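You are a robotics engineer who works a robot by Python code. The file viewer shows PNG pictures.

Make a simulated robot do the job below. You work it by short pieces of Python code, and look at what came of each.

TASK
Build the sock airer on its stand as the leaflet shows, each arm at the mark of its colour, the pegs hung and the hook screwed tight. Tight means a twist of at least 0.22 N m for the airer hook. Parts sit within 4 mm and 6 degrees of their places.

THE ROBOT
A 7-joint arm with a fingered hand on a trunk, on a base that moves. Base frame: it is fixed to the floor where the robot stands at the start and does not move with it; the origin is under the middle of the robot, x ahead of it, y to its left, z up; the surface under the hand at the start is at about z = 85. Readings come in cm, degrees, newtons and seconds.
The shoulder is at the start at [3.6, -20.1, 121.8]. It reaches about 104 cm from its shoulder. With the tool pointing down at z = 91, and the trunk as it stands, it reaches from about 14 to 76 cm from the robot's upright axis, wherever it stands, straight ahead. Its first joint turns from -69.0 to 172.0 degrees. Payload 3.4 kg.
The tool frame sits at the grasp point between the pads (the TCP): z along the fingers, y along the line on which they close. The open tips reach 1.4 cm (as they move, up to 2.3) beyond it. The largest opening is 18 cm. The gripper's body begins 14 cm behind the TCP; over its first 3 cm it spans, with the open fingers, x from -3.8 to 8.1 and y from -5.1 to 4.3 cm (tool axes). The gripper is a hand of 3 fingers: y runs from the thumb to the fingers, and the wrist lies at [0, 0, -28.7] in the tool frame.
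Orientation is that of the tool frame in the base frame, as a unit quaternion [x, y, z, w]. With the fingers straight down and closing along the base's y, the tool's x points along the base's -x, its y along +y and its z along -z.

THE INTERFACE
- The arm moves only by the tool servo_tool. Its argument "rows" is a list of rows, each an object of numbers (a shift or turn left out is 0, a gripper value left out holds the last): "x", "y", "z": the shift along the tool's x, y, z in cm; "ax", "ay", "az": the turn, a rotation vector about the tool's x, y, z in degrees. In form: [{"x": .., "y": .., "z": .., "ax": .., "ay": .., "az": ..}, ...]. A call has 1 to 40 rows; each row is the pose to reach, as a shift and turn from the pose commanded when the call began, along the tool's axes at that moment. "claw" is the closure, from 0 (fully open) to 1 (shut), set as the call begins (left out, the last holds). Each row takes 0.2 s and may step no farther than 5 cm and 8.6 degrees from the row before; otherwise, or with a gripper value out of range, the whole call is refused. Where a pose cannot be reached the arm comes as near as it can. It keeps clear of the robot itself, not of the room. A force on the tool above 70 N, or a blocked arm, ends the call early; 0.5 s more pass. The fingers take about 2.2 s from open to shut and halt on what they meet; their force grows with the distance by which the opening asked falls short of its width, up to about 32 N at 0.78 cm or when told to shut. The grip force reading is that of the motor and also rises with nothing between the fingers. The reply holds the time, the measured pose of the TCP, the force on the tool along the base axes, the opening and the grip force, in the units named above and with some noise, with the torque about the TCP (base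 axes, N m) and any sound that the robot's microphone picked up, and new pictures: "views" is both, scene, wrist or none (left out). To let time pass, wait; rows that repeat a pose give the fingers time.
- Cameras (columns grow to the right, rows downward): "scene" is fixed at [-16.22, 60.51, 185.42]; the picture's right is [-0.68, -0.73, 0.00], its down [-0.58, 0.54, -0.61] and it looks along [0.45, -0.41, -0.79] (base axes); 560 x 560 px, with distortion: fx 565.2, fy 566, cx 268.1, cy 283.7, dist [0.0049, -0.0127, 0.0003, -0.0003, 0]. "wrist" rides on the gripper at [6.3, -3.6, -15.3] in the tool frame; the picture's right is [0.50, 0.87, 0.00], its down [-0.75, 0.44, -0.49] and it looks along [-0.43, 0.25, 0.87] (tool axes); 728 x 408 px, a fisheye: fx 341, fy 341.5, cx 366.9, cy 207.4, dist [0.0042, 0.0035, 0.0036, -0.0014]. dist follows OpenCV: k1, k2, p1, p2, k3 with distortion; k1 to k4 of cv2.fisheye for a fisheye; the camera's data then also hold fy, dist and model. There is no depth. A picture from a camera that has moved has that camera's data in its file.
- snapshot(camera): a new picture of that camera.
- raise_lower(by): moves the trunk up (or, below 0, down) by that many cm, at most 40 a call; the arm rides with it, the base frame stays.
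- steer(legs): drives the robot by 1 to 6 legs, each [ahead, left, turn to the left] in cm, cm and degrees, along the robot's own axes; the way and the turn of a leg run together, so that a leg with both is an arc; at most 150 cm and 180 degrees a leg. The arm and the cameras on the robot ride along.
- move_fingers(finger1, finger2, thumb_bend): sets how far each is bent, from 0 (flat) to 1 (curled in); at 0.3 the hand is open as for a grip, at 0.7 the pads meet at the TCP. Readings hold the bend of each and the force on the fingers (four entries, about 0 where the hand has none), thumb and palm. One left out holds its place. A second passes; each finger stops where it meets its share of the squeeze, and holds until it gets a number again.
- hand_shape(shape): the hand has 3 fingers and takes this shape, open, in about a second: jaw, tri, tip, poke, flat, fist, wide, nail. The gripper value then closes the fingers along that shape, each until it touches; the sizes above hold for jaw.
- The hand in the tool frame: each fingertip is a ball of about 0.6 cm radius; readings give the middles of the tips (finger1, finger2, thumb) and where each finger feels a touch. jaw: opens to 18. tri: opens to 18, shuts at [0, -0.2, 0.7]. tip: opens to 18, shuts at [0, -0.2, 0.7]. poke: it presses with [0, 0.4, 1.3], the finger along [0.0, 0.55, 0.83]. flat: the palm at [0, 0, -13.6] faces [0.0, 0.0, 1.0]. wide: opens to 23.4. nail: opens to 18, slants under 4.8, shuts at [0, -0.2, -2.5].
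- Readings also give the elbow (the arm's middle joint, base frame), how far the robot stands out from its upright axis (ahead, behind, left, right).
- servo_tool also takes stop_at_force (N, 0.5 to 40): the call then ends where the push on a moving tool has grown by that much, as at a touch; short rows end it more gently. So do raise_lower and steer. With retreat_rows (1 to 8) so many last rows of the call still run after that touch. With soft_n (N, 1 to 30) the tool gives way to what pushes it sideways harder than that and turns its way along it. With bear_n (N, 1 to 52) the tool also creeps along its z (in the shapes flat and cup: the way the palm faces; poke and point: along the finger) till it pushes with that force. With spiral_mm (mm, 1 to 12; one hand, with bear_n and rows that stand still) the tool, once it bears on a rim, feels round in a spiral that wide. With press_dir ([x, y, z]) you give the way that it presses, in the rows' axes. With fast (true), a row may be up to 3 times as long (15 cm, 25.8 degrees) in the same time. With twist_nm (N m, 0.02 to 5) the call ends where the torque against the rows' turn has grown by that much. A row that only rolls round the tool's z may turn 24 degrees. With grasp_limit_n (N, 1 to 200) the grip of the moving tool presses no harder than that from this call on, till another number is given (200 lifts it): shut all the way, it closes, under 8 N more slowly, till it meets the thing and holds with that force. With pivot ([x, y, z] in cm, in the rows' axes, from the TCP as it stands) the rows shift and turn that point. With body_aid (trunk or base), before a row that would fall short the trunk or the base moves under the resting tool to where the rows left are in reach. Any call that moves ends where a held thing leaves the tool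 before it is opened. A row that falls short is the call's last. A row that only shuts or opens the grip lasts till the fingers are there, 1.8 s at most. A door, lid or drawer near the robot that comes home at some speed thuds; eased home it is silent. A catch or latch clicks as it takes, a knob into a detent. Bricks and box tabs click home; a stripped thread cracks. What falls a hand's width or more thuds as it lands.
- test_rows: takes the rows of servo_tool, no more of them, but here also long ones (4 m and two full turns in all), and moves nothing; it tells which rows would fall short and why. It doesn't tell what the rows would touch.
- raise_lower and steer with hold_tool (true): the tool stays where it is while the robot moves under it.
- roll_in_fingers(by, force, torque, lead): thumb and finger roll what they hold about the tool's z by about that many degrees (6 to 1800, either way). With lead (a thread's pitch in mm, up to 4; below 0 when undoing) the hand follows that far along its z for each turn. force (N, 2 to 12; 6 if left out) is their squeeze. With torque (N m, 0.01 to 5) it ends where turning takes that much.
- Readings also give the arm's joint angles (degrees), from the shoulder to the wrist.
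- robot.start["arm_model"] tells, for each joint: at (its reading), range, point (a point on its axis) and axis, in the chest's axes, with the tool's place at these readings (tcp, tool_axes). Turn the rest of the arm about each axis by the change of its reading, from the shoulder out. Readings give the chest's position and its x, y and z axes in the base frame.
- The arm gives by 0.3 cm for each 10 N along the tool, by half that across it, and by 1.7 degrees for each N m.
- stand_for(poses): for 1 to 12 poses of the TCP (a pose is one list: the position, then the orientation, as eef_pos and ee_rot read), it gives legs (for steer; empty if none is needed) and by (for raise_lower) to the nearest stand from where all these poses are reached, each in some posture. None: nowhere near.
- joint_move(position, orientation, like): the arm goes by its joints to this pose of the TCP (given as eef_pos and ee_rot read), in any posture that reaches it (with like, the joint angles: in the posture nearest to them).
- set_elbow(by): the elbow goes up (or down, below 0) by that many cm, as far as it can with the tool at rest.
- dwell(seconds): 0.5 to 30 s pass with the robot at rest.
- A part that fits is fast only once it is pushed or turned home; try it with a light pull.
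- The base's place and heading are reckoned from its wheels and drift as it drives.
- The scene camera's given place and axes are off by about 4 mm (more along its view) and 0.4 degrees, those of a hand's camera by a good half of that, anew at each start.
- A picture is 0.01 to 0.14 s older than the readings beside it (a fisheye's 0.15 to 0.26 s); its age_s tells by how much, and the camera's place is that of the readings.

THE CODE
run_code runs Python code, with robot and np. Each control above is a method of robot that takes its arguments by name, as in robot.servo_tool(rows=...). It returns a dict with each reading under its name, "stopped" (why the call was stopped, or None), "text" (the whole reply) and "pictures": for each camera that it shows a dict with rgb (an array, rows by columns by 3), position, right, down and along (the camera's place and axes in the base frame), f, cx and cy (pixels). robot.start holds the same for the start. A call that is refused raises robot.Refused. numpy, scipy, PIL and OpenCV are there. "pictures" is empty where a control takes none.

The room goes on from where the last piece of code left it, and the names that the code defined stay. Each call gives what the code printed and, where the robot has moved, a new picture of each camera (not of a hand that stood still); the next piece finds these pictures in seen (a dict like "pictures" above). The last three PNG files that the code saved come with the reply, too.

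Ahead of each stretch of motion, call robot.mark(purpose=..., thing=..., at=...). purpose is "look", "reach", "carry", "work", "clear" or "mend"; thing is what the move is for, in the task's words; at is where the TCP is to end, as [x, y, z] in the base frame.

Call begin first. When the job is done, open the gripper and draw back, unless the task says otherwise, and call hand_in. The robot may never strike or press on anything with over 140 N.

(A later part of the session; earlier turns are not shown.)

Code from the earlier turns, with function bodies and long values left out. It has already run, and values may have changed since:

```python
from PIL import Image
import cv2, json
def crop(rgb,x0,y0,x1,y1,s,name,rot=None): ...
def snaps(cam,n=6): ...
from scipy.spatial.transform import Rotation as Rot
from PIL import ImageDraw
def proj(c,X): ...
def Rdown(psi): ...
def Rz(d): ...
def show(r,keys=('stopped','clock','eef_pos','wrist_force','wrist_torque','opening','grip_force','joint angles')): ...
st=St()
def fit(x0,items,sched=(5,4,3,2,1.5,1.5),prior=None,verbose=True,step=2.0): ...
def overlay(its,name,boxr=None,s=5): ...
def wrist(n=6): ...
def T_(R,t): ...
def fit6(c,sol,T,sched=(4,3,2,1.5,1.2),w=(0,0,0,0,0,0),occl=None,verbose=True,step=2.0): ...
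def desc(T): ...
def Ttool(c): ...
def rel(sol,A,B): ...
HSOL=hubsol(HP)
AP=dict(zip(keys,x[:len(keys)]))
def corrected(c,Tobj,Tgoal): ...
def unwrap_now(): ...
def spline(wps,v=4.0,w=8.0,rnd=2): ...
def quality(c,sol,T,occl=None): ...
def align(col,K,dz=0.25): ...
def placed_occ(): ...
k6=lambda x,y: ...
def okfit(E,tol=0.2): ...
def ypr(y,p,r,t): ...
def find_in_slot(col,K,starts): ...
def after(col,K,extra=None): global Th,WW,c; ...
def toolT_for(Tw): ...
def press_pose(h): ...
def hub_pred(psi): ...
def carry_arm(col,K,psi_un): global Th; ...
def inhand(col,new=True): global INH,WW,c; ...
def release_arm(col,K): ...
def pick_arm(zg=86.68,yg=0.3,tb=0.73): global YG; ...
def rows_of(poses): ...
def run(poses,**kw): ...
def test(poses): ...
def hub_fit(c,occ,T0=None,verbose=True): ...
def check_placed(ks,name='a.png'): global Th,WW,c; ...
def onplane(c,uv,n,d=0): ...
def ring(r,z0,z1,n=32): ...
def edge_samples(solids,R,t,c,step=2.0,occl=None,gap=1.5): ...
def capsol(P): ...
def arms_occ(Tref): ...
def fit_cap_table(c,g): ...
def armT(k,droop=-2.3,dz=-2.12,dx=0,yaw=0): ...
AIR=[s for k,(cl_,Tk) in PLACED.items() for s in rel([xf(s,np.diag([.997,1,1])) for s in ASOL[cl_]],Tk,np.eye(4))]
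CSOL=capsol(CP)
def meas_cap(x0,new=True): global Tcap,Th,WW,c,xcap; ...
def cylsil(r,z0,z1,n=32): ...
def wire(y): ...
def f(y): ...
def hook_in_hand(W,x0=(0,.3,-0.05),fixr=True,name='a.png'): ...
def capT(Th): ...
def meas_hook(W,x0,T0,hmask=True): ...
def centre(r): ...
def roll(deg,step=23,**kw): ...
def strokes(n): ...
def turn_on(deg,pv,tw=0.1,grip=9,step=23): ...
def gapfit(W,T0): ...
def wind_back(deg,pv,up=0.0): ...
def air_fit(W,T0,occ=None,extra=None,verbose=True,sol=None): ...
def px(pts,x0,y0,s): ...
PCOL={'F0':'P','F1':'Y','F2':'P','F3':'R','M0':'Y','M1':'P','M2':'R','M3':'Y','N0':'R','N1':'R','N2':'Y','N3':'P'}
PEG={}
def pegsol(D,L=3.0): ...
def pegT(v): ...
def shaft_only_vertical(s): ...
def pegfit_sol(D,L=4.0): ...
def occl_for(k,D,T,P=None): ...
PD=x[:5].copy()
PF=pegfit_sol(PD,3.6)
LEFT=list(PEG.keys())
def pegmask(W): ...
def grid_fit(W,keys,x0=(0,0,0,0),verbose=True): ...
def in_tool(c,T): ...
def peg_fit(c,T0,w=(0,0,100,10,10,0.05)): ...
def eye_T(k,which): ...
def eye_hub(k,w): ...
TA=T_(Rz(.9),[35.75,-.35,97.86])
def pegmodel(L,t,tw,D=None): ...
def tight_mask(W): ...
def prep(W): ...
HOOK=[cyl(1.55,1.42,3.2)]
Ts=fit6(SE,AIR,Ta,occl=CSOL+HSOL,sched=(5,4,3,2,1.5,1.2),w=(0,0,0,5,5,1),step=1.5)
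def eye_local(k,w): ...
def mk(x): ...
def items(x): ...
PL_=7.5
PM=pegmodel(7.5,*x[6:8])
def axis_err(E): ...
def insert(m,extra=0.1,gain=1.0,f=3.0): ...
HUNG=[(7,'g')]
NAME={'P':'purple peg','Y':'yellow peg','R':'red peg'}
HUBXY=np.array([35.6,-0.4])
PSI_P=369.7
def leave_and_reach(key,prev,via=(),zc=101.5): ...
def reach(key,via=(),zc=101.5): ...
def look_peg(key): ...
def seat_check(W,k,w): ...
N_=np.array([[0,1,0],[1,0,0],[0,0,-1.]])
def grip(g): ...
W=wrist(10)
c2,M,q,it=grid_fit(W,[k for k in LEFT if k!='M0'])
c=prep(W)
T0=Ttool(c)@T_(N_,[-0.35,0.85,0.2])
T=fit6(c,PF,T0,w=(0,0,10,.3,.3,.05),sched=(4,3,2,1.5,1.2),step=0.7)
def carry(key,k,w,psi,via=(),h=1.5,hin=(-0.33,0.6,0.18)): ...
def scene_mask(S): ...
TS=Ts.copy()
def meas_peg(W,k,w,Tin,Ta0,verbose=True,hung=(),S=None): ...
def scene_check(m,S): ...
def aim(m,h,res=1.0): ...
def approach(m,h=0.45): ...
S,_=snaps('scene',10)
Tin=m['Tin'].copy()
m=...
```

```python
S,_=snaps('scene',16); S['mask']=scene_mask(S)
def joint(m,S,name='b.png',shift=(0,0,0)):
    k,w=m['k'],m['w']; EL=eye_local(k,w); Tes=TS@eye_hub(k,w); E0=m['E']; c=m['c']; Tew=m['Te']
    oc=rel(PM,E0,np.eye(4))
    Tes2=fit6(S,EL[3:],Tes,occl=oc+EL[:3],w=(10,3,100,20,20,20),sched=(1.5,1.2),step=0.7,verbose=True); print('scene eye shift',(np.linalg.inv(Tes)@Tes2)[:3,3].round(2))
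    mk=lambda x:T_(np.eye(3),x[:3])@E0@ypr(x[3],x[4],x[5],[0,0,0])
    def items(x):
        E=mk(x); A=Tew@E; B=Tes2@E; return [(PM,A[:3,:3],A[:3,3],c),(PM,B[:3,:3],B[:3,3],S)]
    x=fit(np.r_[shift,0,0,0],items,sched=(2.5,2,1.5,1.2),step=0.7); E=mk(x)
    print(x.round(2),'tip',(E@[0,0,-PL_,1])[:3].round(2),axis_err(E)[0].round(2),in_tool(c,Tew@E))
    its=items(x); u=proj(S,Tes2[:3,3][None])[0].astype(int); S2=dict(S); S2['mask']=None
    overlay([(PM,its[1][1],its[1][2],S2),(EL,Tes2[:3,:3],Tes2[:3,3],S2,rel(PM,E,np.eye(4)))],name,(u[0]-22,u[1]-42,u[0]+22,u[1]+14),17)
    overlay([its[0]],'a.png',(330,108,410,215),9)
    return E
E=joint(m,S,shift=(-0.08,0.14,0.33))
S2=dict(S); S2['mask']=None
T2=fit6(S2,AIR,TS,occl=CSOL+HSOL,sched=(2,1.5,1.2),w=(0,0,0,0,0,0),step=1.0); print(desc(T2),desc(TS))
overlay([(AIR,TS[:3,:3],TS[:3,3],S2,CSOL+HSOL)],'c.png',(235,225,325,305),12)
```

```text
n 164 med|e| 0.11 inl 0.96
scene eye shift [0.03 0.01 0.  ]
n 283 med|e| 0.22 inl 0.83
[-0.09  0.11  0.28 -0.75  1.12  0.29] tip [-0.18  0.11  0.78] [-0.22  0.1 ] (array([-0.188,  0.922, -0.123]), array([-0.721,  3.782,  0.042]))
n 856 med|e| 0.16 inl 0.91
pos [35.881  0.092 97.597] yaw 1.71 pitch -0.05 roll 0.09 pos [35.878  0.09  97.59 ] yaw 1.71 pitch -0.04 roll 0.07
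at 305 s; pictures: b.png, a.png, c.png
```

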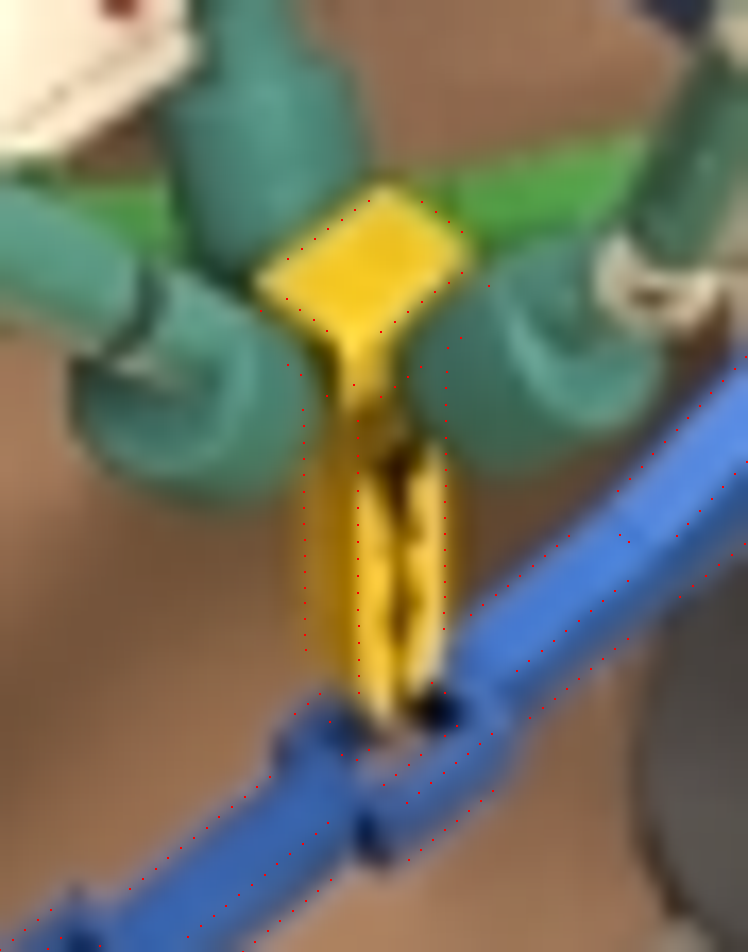

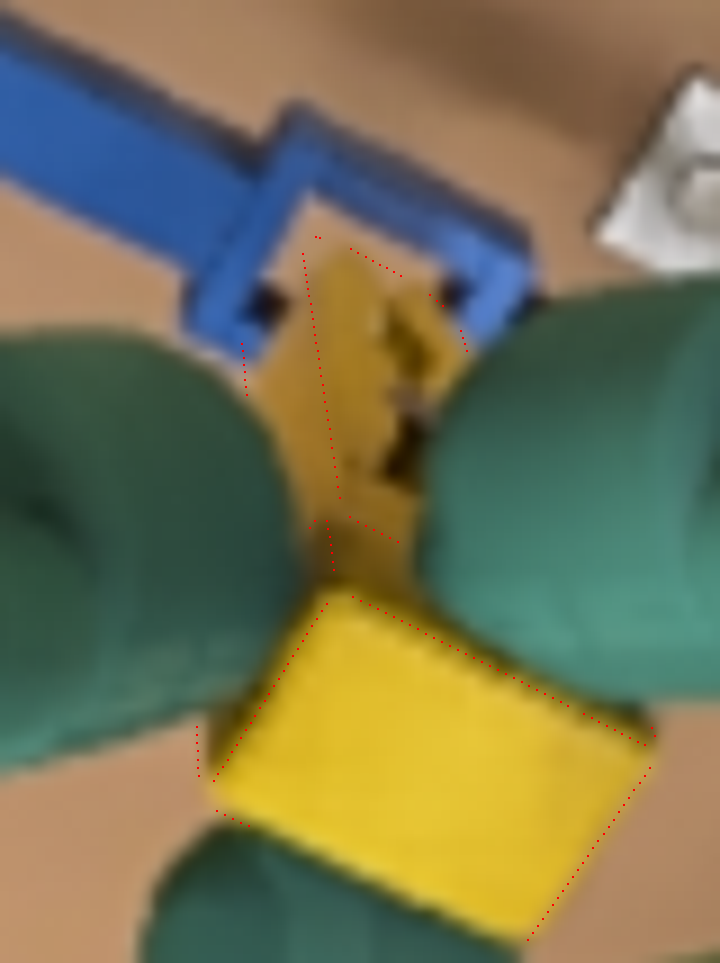

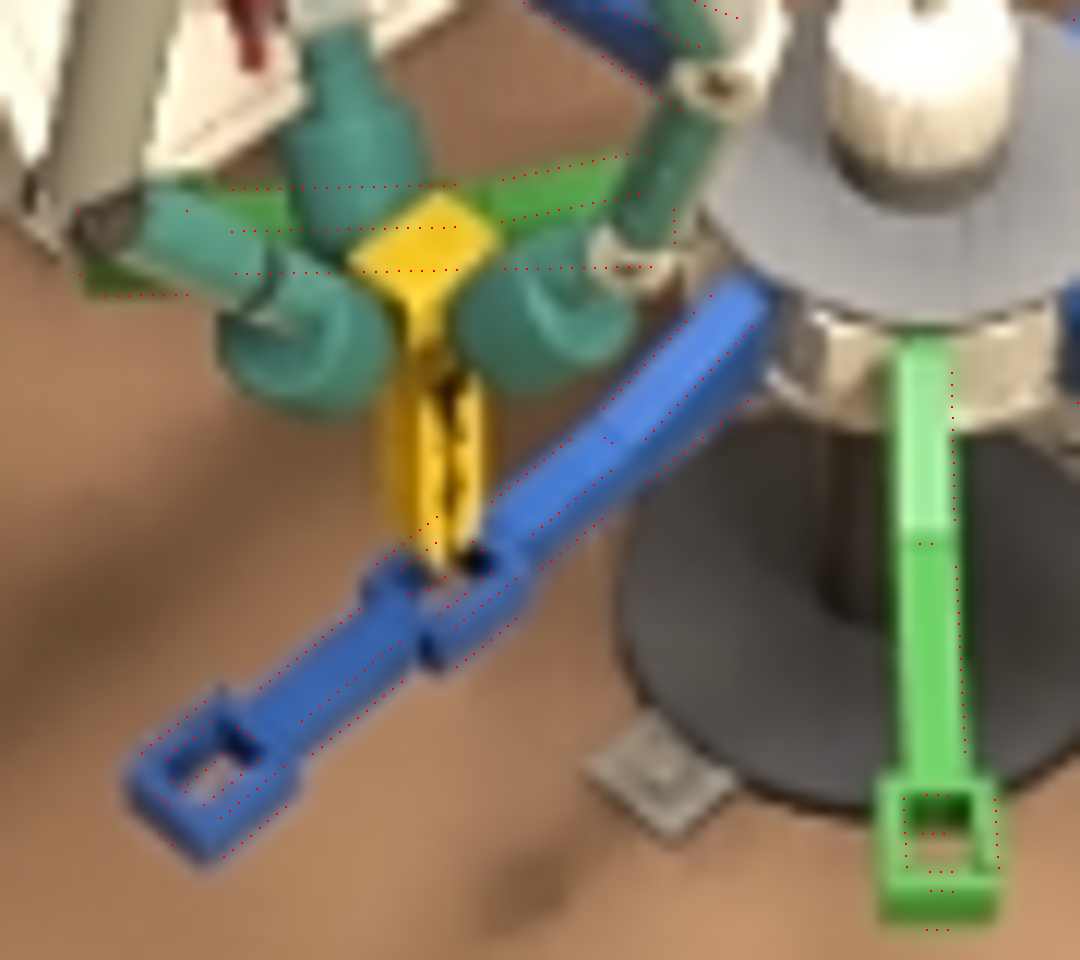

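```python
def joint2(m,S,L0,dz,prior_t=(0.6,0.36)):
    k,w=m['k'],m['w']; EL=eye_local(k,w); Tes=TS@eye_hub(k,w); E0=m['E']; c=m['c']; Tew=m['Te']
    Tes2=fit6(S,EL[3:],Tes,occl=rel(PM,E0,np.eye(4))+EL[:3],w=(10,3,100,20,20,20),sched=(1.5,1.2),step=0.7,verbose=False)
    cam=(np.linalg.inv(Tew)@np.r_[c['position'],1])[:3]; hd=E0[:3,3]; tp=(E0@[0,0,-PL_,1])[:3]
    hd2=hd+(cam-hd)/(cam-hd)[2]*dz; v=(cam-tp)/(cam-tp)[2]; tp2=tp+v*(dz+PL_-L0); a2=(tp2-hd2)/np.linalg.norm(tp2-hd2)
    E1=T_(Rot.from_rotvec(np.cross(-E0[:3,2],a2)).as_matrix()@E0[:3,:3],hd2)
    mk=lambda x:T_(np.eye(3),x[:3])@E1@ypr(x[3],x[4],x[5],[0,0,0])
    def items(x):
        E=mk(x); A=Tew@E; B=Tes2@E; s=pegmodel(*x[6:9]); return [(s,A[:3,:3],A[:3,3],c),(s,B[:3,:3],B[:3,3],S)]
    x=fit(np.r_[np.zeros(6),L0,prior_t],items,sched=(1.5,1.2,1.2),step=0.7,prior=lambda x:[(x[7]-prior_t[0])*3,(x[8]-prior_t[1])*10]); E=mk(x)
    print('L0',L0,'->',x[6:].round(2),'tip',(E@[0,0,-x[6],1])[:3].round(2),'head',E[:3,3].round(2),in_tool(c,Tew@E)[0].round(2))
    return E,items(x),Tes2,EL
for L0,dz in ((7.5,0.3),(7.2,0.2),(7.0,0.2),(6.8,0.1)):
    E,its,Tes2,EL=joint2(m,S,L0,dz)
    if L0==7.0:
        u=proj(S,Tes2[:3,3][None])[0].astype(int); S2=dict(S); S2['mask']=None
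        V=its[1][0][1][0]@its[1][1].T+its[1][2]; U=proj(S,V)
        im=Image.fromarray(S['rgb']).crop((u[0]-14,u[1]-20,u[0]+14,u[1]+10)).resize((28*32,30*32),Image.BICUBIC); d=ImageDraw.Draw(im)
        f=lambda p:((p[0]+.5-u[0]+14)*32,(p[1]+.5-u[1]+20)*32)
        for a_,b_ in its[1][0][1][2]: d.line([f(U[a_]),f(U[b_])],fill='red')
        for hw,hl in ((AP['Wi'],AP['Li']),(AP['Wo'],AP['Lo'])):
            Q=proj(S,np.array([[-hl,-hw,0],[hl,-hw,0],[hl,hw,0],[-hl,hw,0],[-hl,-hw,0]])@Tes2[:3,:3].T+Tes2[:3,3]); d.line([f(p) for p in Q],fill='white')
        im.save('b.png'); overlay([its[0]],'a.png',(345,120,395,175),16)
Image.fromarray(S['rgb']).crop((u[0]-14,u[1]-20,u[0]+14,u[1]+10)).resize((28*32,30*32),Image.NEAREST).save('c.png')
```

```text
n 266 med|e| 0.21 inl 0.80
L0 7.5 -> [7.19 0.92 0.37] tip [-0.14  0.18  1.07] head [0.09 0.13 8.26] [-0.19  0.93 -0.1 ]
n 269 med|e| 0.22 inl 0.79
L0 7.2 -> [7.19 0.91 0.37] tip [-0.14  0.18  1.07] head [0.09 0.13 8.26] [-0.19  0.93 -0.1 ]
n 267 med|e| 0.22 inl 0.80
L0 7.0 -> [7.19 0.9  0.37] tip [-0.14  0.18  1.07] head [0.09 0.13 8.26] [-0.19  0.93 -0.1 ]
n 270 med|e| 0.22 inl 0.79
L0 6.8 -> [7.17 0.88 0.37] tip [-0.14  0.18  1.09] head [0.09 0.13 8.25] [-0.19  0.93 -0.1 ]
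at 305 s; pictures: b.png, a.png, c.png
```

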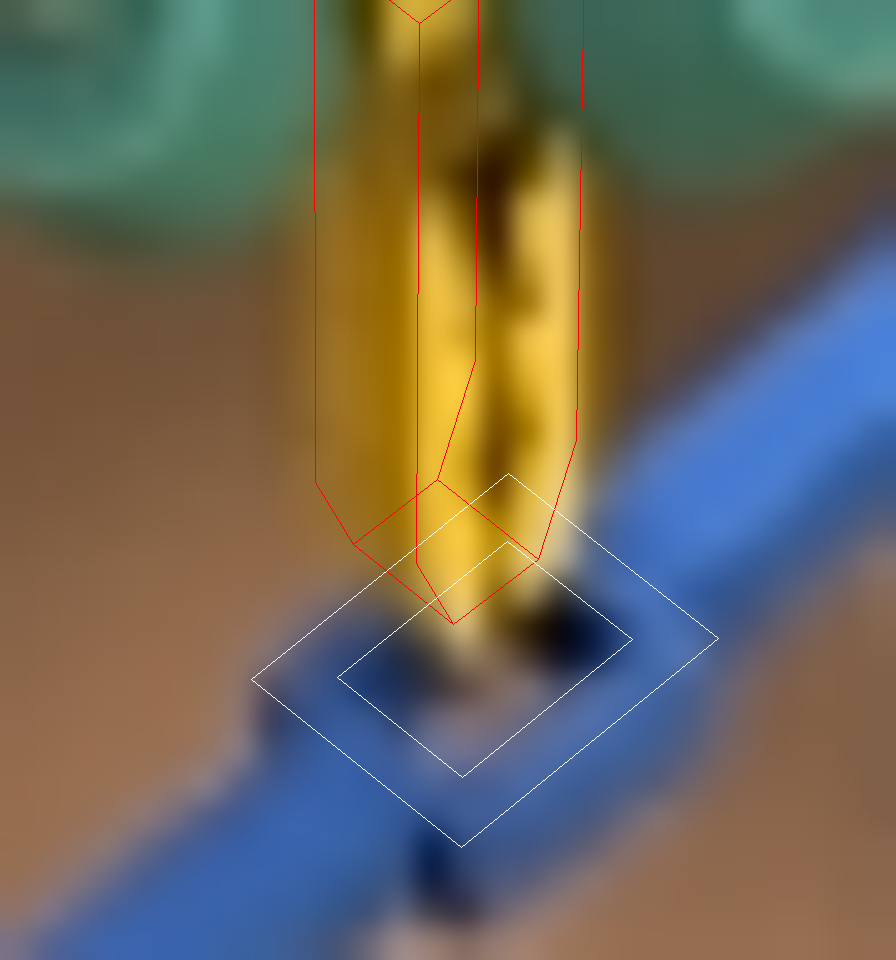

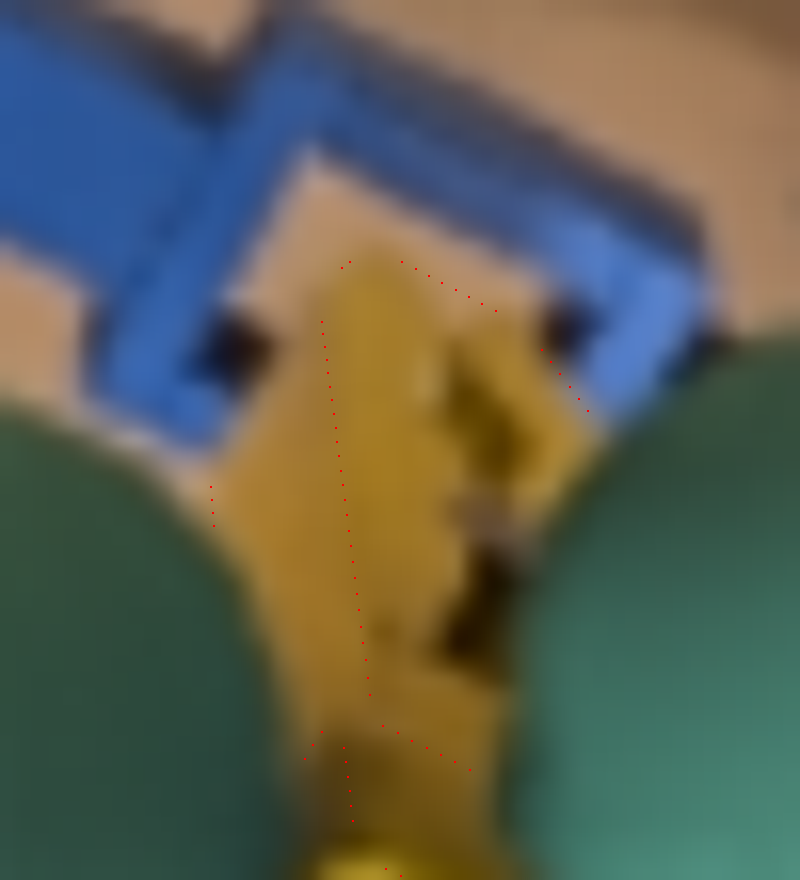

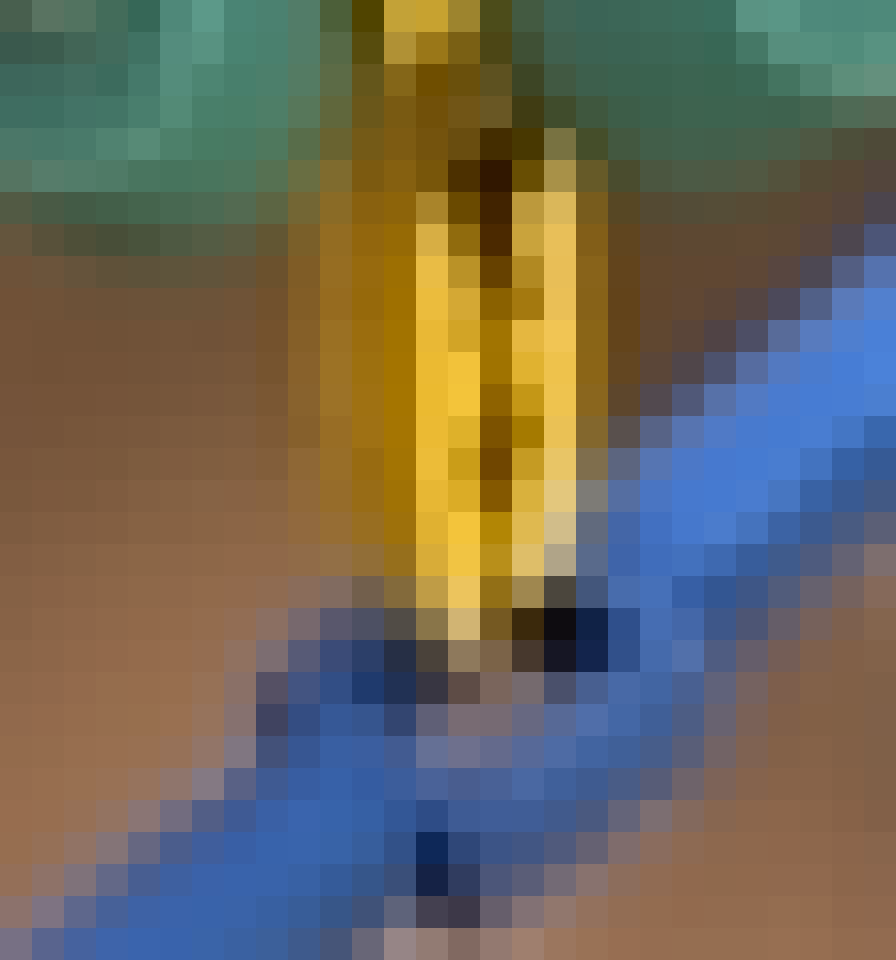

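```python
c=m['c']; Ta=m['Ta']; EL7=eye_local(7,'g'); Te7=Ta@eye_hub(7,'g'); seatT=T_(np.eye(3),[0,0,PD[2]])
Te7=fit6(c,EL7[2:],Te7,occl=rel(PM,seatT,np.eye(4))+EL7[:2],w=(3,0,3,20,20,20),sched=(2,1.5,1.2),step=1.0); print((np.linalg.inv(Ta@eye_hub(7,'g'))@Te7)[:3,3])
def items(x):
    E=ypr(x[3],x[4],x[5],np.r_[x[:2],PD[2]+x[2]]); A=Te7@E; return [(pegmodel(*x[6:9]),A[:3,:3],A[:3,3],c,rel(EL7,np.eye(4),E))]
for L0 in (7.0,7.5,8.0):
    x=fit(np.r_[np.zeros(6),L0,0.9,0.37],items,sched=(3,2,1.5,1.2),step=0.7,prior=lambda x:[x[0]*10,x[1]*10,x[2]*30,x[3]*.3,x[4]*1,x[5]*1,(x[7]-.9)*1,(x[8]-.37)*3]); print(x.round(2))
def wire(c,its,name,boxr,s):
    im=Image.fromarray(c['rgb']).crop(boxr).resize(((boxr[2]-boxr[0])*s,(boxr[3]-boxr[1])*s),Image.BICUBIC); d=ImageDraw.Draw(im)
    for sol,R,t,col in its:
        for so in sol:
            U=proj(c,so[0]@R.T+t)
            for a_,b_ in so[2]: d.line([tuple((U[i]+.5-boxr[:2])*s) for i in (a_,b_)],fill=col)
    im.save(name)
it=items(x)[0]; wire(c,[(it[0],it[1],it[2],'red')],'a.png',(560,128,636,190),14); crop(c['rgb'],560,128,636,190,14,'b.png')
```

```text
n 199 med|e| 0.11 inl 0.96
[-0.167  0.134 -0.312]
n 216 med|e| 0.19 inl 0.88
[-0.05  0.03  0.    0.96  0.65  0.11  7.57  0.86  0.42]
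n 216 med|e| 0.19 inl 0.88
[-0.05  0.03  0.    0.96  0.61  0.08  7.57  0.89  0.43]
n 215 med|e| 0.19 inl 0.87
[-0.05  0.03  0.    0.99  0.64  0.09  7.57  0.93  0.42]
at 305 s; pictures: a.png, b.png
```

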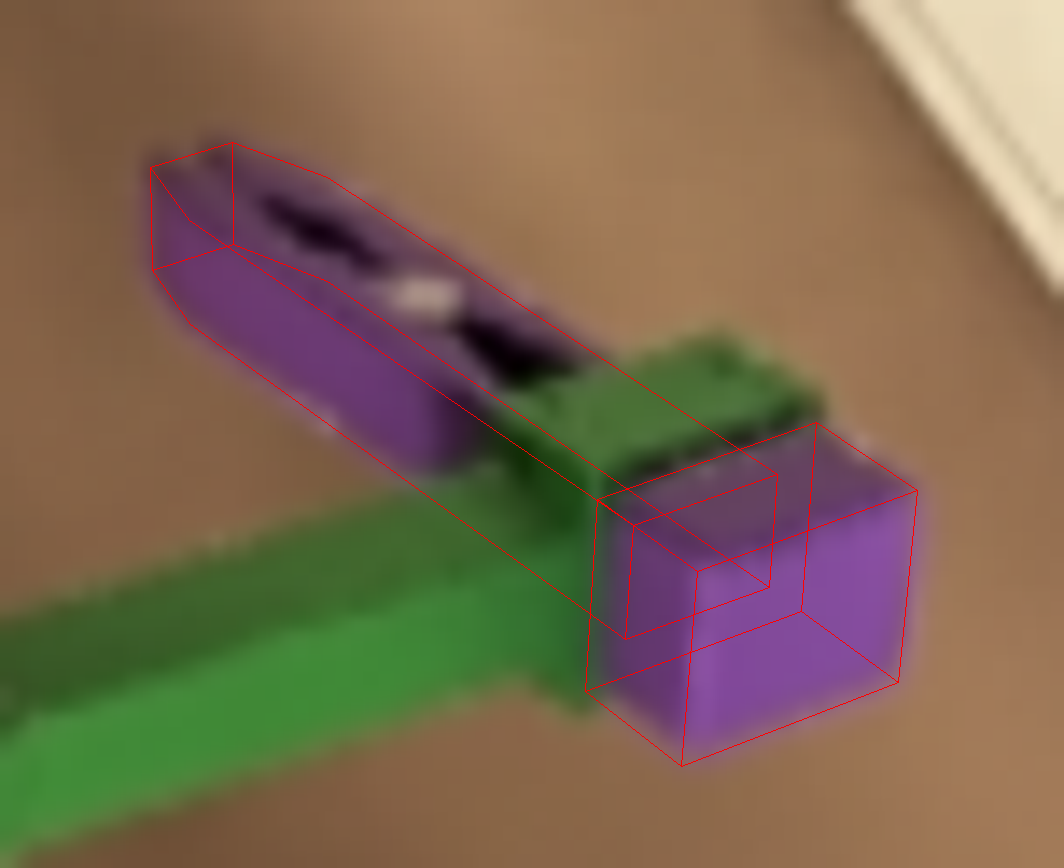

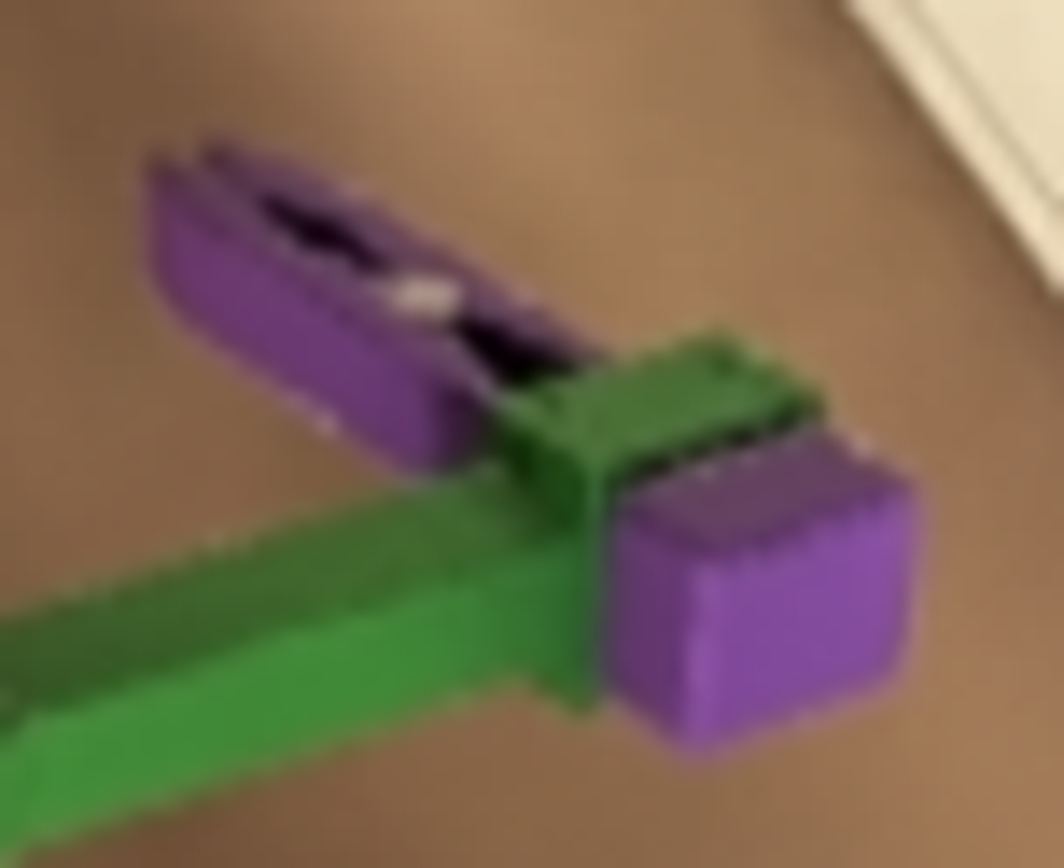

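```python
PM=pegmodel(7.5,0.9,0.41)
Tin=m['Tin'].copy(); Tin[:3,3]=[-0.24,0.96,0.0]
m=meas_peg(m['W'],2,'i',Tin,m['Ta'],hung=HUNG)
m['er']=m['er']+[-0.03,0.03]; print(m['er'])
r=insert(m,extra=0.1); show(r); print(r['finger forces'])
WI=wrist(8); crop(WI['rgb'],290,90,450,250,6,'a.png')
SI,_=snaps('scene',8); u=proj(SI,(TS@eye_hub(2,'i'))[:3,3][None])[0].astype(int); crop(SI['rgb'],u[0]-25,u[1]-30,u[0]+25,u[1]+30,16,'b.png')
```

```text
airer pos [35.646 -0.296 97.86 ] yaw 0.79 pitch -0.36 roll -0.13 q 0.92
q peg 0.78 eye 1.00 in hand [-0.23  0.96 -0.  ] [-0.2  2.9  0. ] | axis off [-0.048  0.045] tip [-0.03  0.05  0.66] yaw -0.2 lean [-1.1 -0.3] eye shift [0.03 0.01]
[-0.078  0.075]
STOPPED stopped in row 12: the force on the tool changed by as much as was asked; the commanded pose now lies on the row's line, as far along as the tool got
went down 6.79 of 7.05
{'stopped': "stopped in row 12: the force on the tool changed by as much as was asked; the commanded pose now lies on the row's line, as far along as the tool got", 'clock': 309.0, 'eef_pos': [35.64, 11.89, 97.76], 'wrist_force': [-0.6, 0.6, 0.4], 'wrist_torque': [0.0, 0.01, 0.0], 'opening': 1.39, 'grip_force': 9.2, 'joint angles': [105.6, -12.0, -95.4, 72.0, -77.0, 90.3, -8.3]} psi 0.80 tiltz [ 0.03 -4.01]
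[9.5, 10.1, 0.1, 0.1, 3.5, 0.1]
at 309 s; pictures: scene, wrist, a.png, b.png
```

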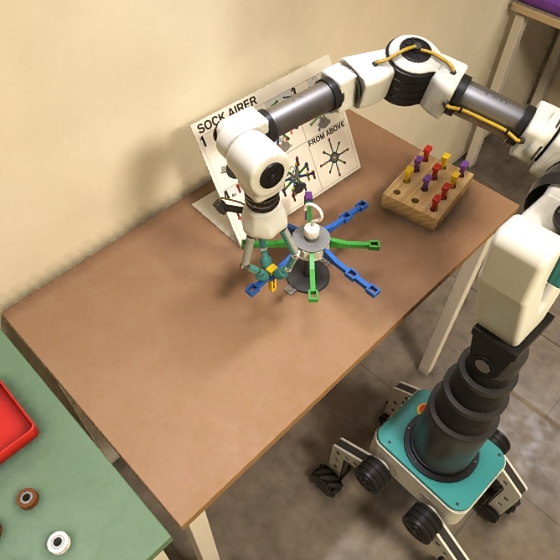

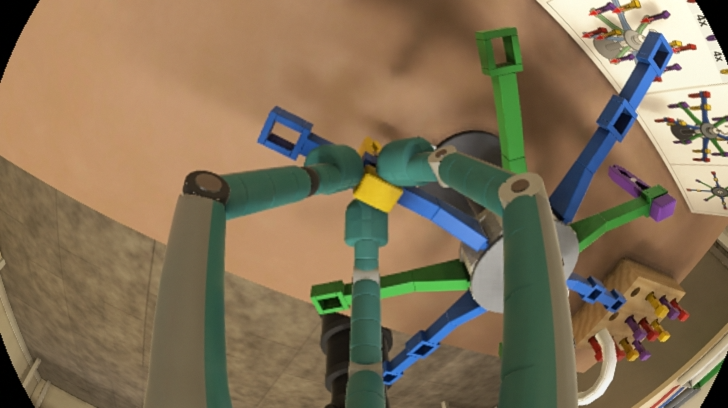

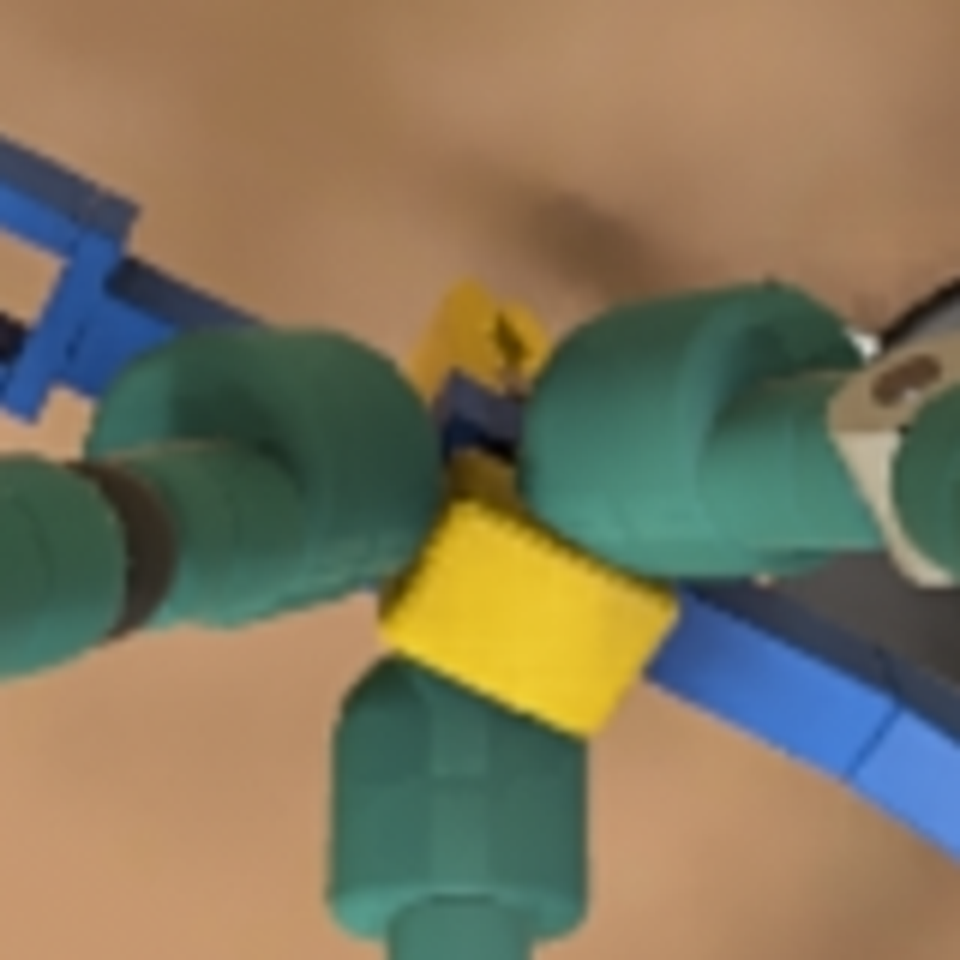

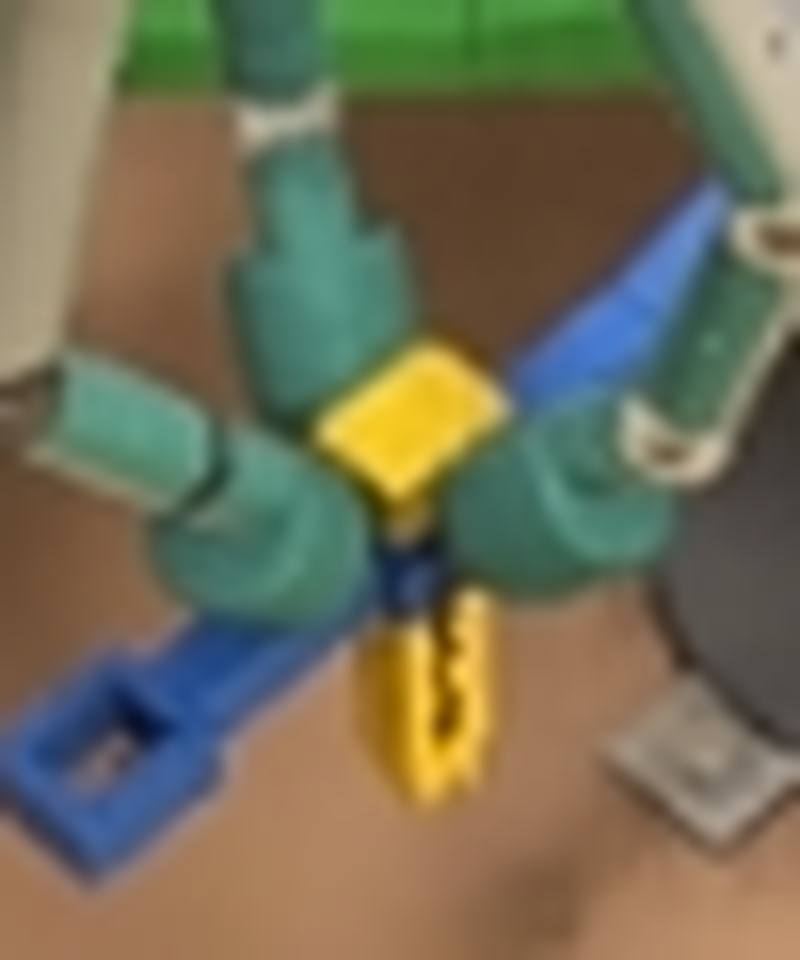

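```python
def around(p,q,rad):
    """via points that keep rad from the hook on the way from p to q"""
    a=np.array(p[:2])-HUBXY; b=np.array(q[:2])-HUBXY; d=b-a; t=np.clip(-a@d/(d@d),0,1)
    if np.linalg.norm(a+d*t)>=min(rad,np.linalg.norm(a),np.linalg.norm(b))-0.05: return []
    A=np.arctan2(a[1],a[0]); B=np.arctan2(b[1],b[0]); dA=(B-A+np.pi)%(2*np.pi)-np.pi
    mid=A+dA/2
    if abs(dA)>2.75 and np.cos(mid)>0: dA-=np.sign(dA)*2*np.pi   # near side when it makes little difference
    s=np.sign(dA); t0=np.arccos(min(1,rad/np.linalg.norm(a))); t1=np.arccos(min(1,rad/np.linalg.norm(b)))
    span=abs(dA)-t0-t1
    if span<=0: return []
    n=max(1,int(np.ceil(span/0.55))); r2=rad/np.cos(span/n/2)
    return [HUBXY+r2*np.array([np.cos(A+s*(t0+span*(i+.5)/n)),np.sin(A+s*(t0+span*(i+.5)/n))]) for i in range(n)]
def reach(key,zc=101.6):
    a0=unwrap_now(); tgt=np.r_[PEG[key][:2]+[-0.02,0.14],93.6]
    robot.mark(purpose='reach',thing=NAME[PCOL[key]],at=[float(v) for v in tgt])
    via=[np.r_[v,zc] for v in around(st.p,tgt,11.3)]
    pts=[st.p]+via
    d=tgt[:2]-pts[-1][:2]; n=np.linalg.norm(d); u_=d/n
    # stay high until past the airer's rim
    ts=np.linspace(0,n,60); out=[t for t in ts if np.linalg.norm(pts[-1][:2]+u_*t-HUBXY)>20]; t0=min(max(out[0],3.0),n-6)
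    pts+=[np.r_[pts[-1][:2]+u_*t0,zc-0.4],np.r_[tgt[:2]-u_*2.0,98.6],tgt+[0,0,2.6]]
    s=np.r_[0,np.cumsum(np.linalg.norm(np.diff(pts,axis=0),axis=1))]; s=np.minimum(s/s[-2],1)
    ps=spline([(p,Rdown(a0+(PSI_P-a0)*t)) for p,t in zip(pts[1:],s[1:])],v=4,w=8)
    ps+=[(tgt+[0,0,dz],Rdown(PSI_P)) for dz in (1.5,0.6,0.2,0.04,0.0)]
    P_=np.array([p for p,_ in ps]); rr=np.linalg.norm(P_[:,:2]-HUBXY,axis=1)
    t=test(ps); print(len(ps),t,'nearest to hook %.1f'%rr.min())
    if t!='every row is in reach' or rr.min()<10.3: return None
    r=run(ps); show(r); return look_peg(key)
def leave(k,w,thing):
    p0=st.p.copy(); R0=st.R.copy(); up=-R0[:,2]
    robot.mark(purpose='clear',thing=thing,at=[float(v) for v in p0+up*2.6])
    r=run([(p0+up*d,R0) for d in (0.12,0.2,0.5,1.5,2.3,2.6)],claw=0.8)
    W=wrist(6); crop(W['rgb'],290,90,450,250,5,'a.png'); HUNG.append((k,w))
    try: seat_check(W,k,w)
    except Exception as ex: print('seat check failed',ex)
    return r
GOAL=np.array([-0.25,0.35,0.2])
r=leave(2,'i','yellow peg')
if not r['stopped']: g=reach('N0')
SI,_=snaps('scene',8); crop(SI['rgb'],225,180,395,320,7,'b.png')
```

```text
seat (2, 'i') pos [0.057 0.075 1.151] yaw 0.67 pitch -0.23 roll 0.26 q 0.80 0.77
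20 every row is in reach nearest to hook 10.7
{'stopped': None, 'clock': 314.9, 'eef_pos': [27.06, -34.19, 93.56], 'wrist_force': [0.5, 0.6, -0.1], 'wrist_torque': [0.03, 0.01, -0.01], 'opening': 3.54, 'grip_force': 0.1, 'joint angles': [97.0, 68.3, -91.3, 133.1, -87.6, 90.8, -35.1]} psi 9.40 tiltz [-0.12  0.1 ]
grid shift [-0.09 -0.19  0.11] pos [ 33.009 -42.606  93.424] yaw -0.03 pitch -0.30 roll 0.11 q 0.69
peg in hand [-0.14  0.24  0.1 ] [-0.2 -1.5  0.4] q 0.71
at 315 s; pictures: scene, wrist, a.png, c.png, b.png
```

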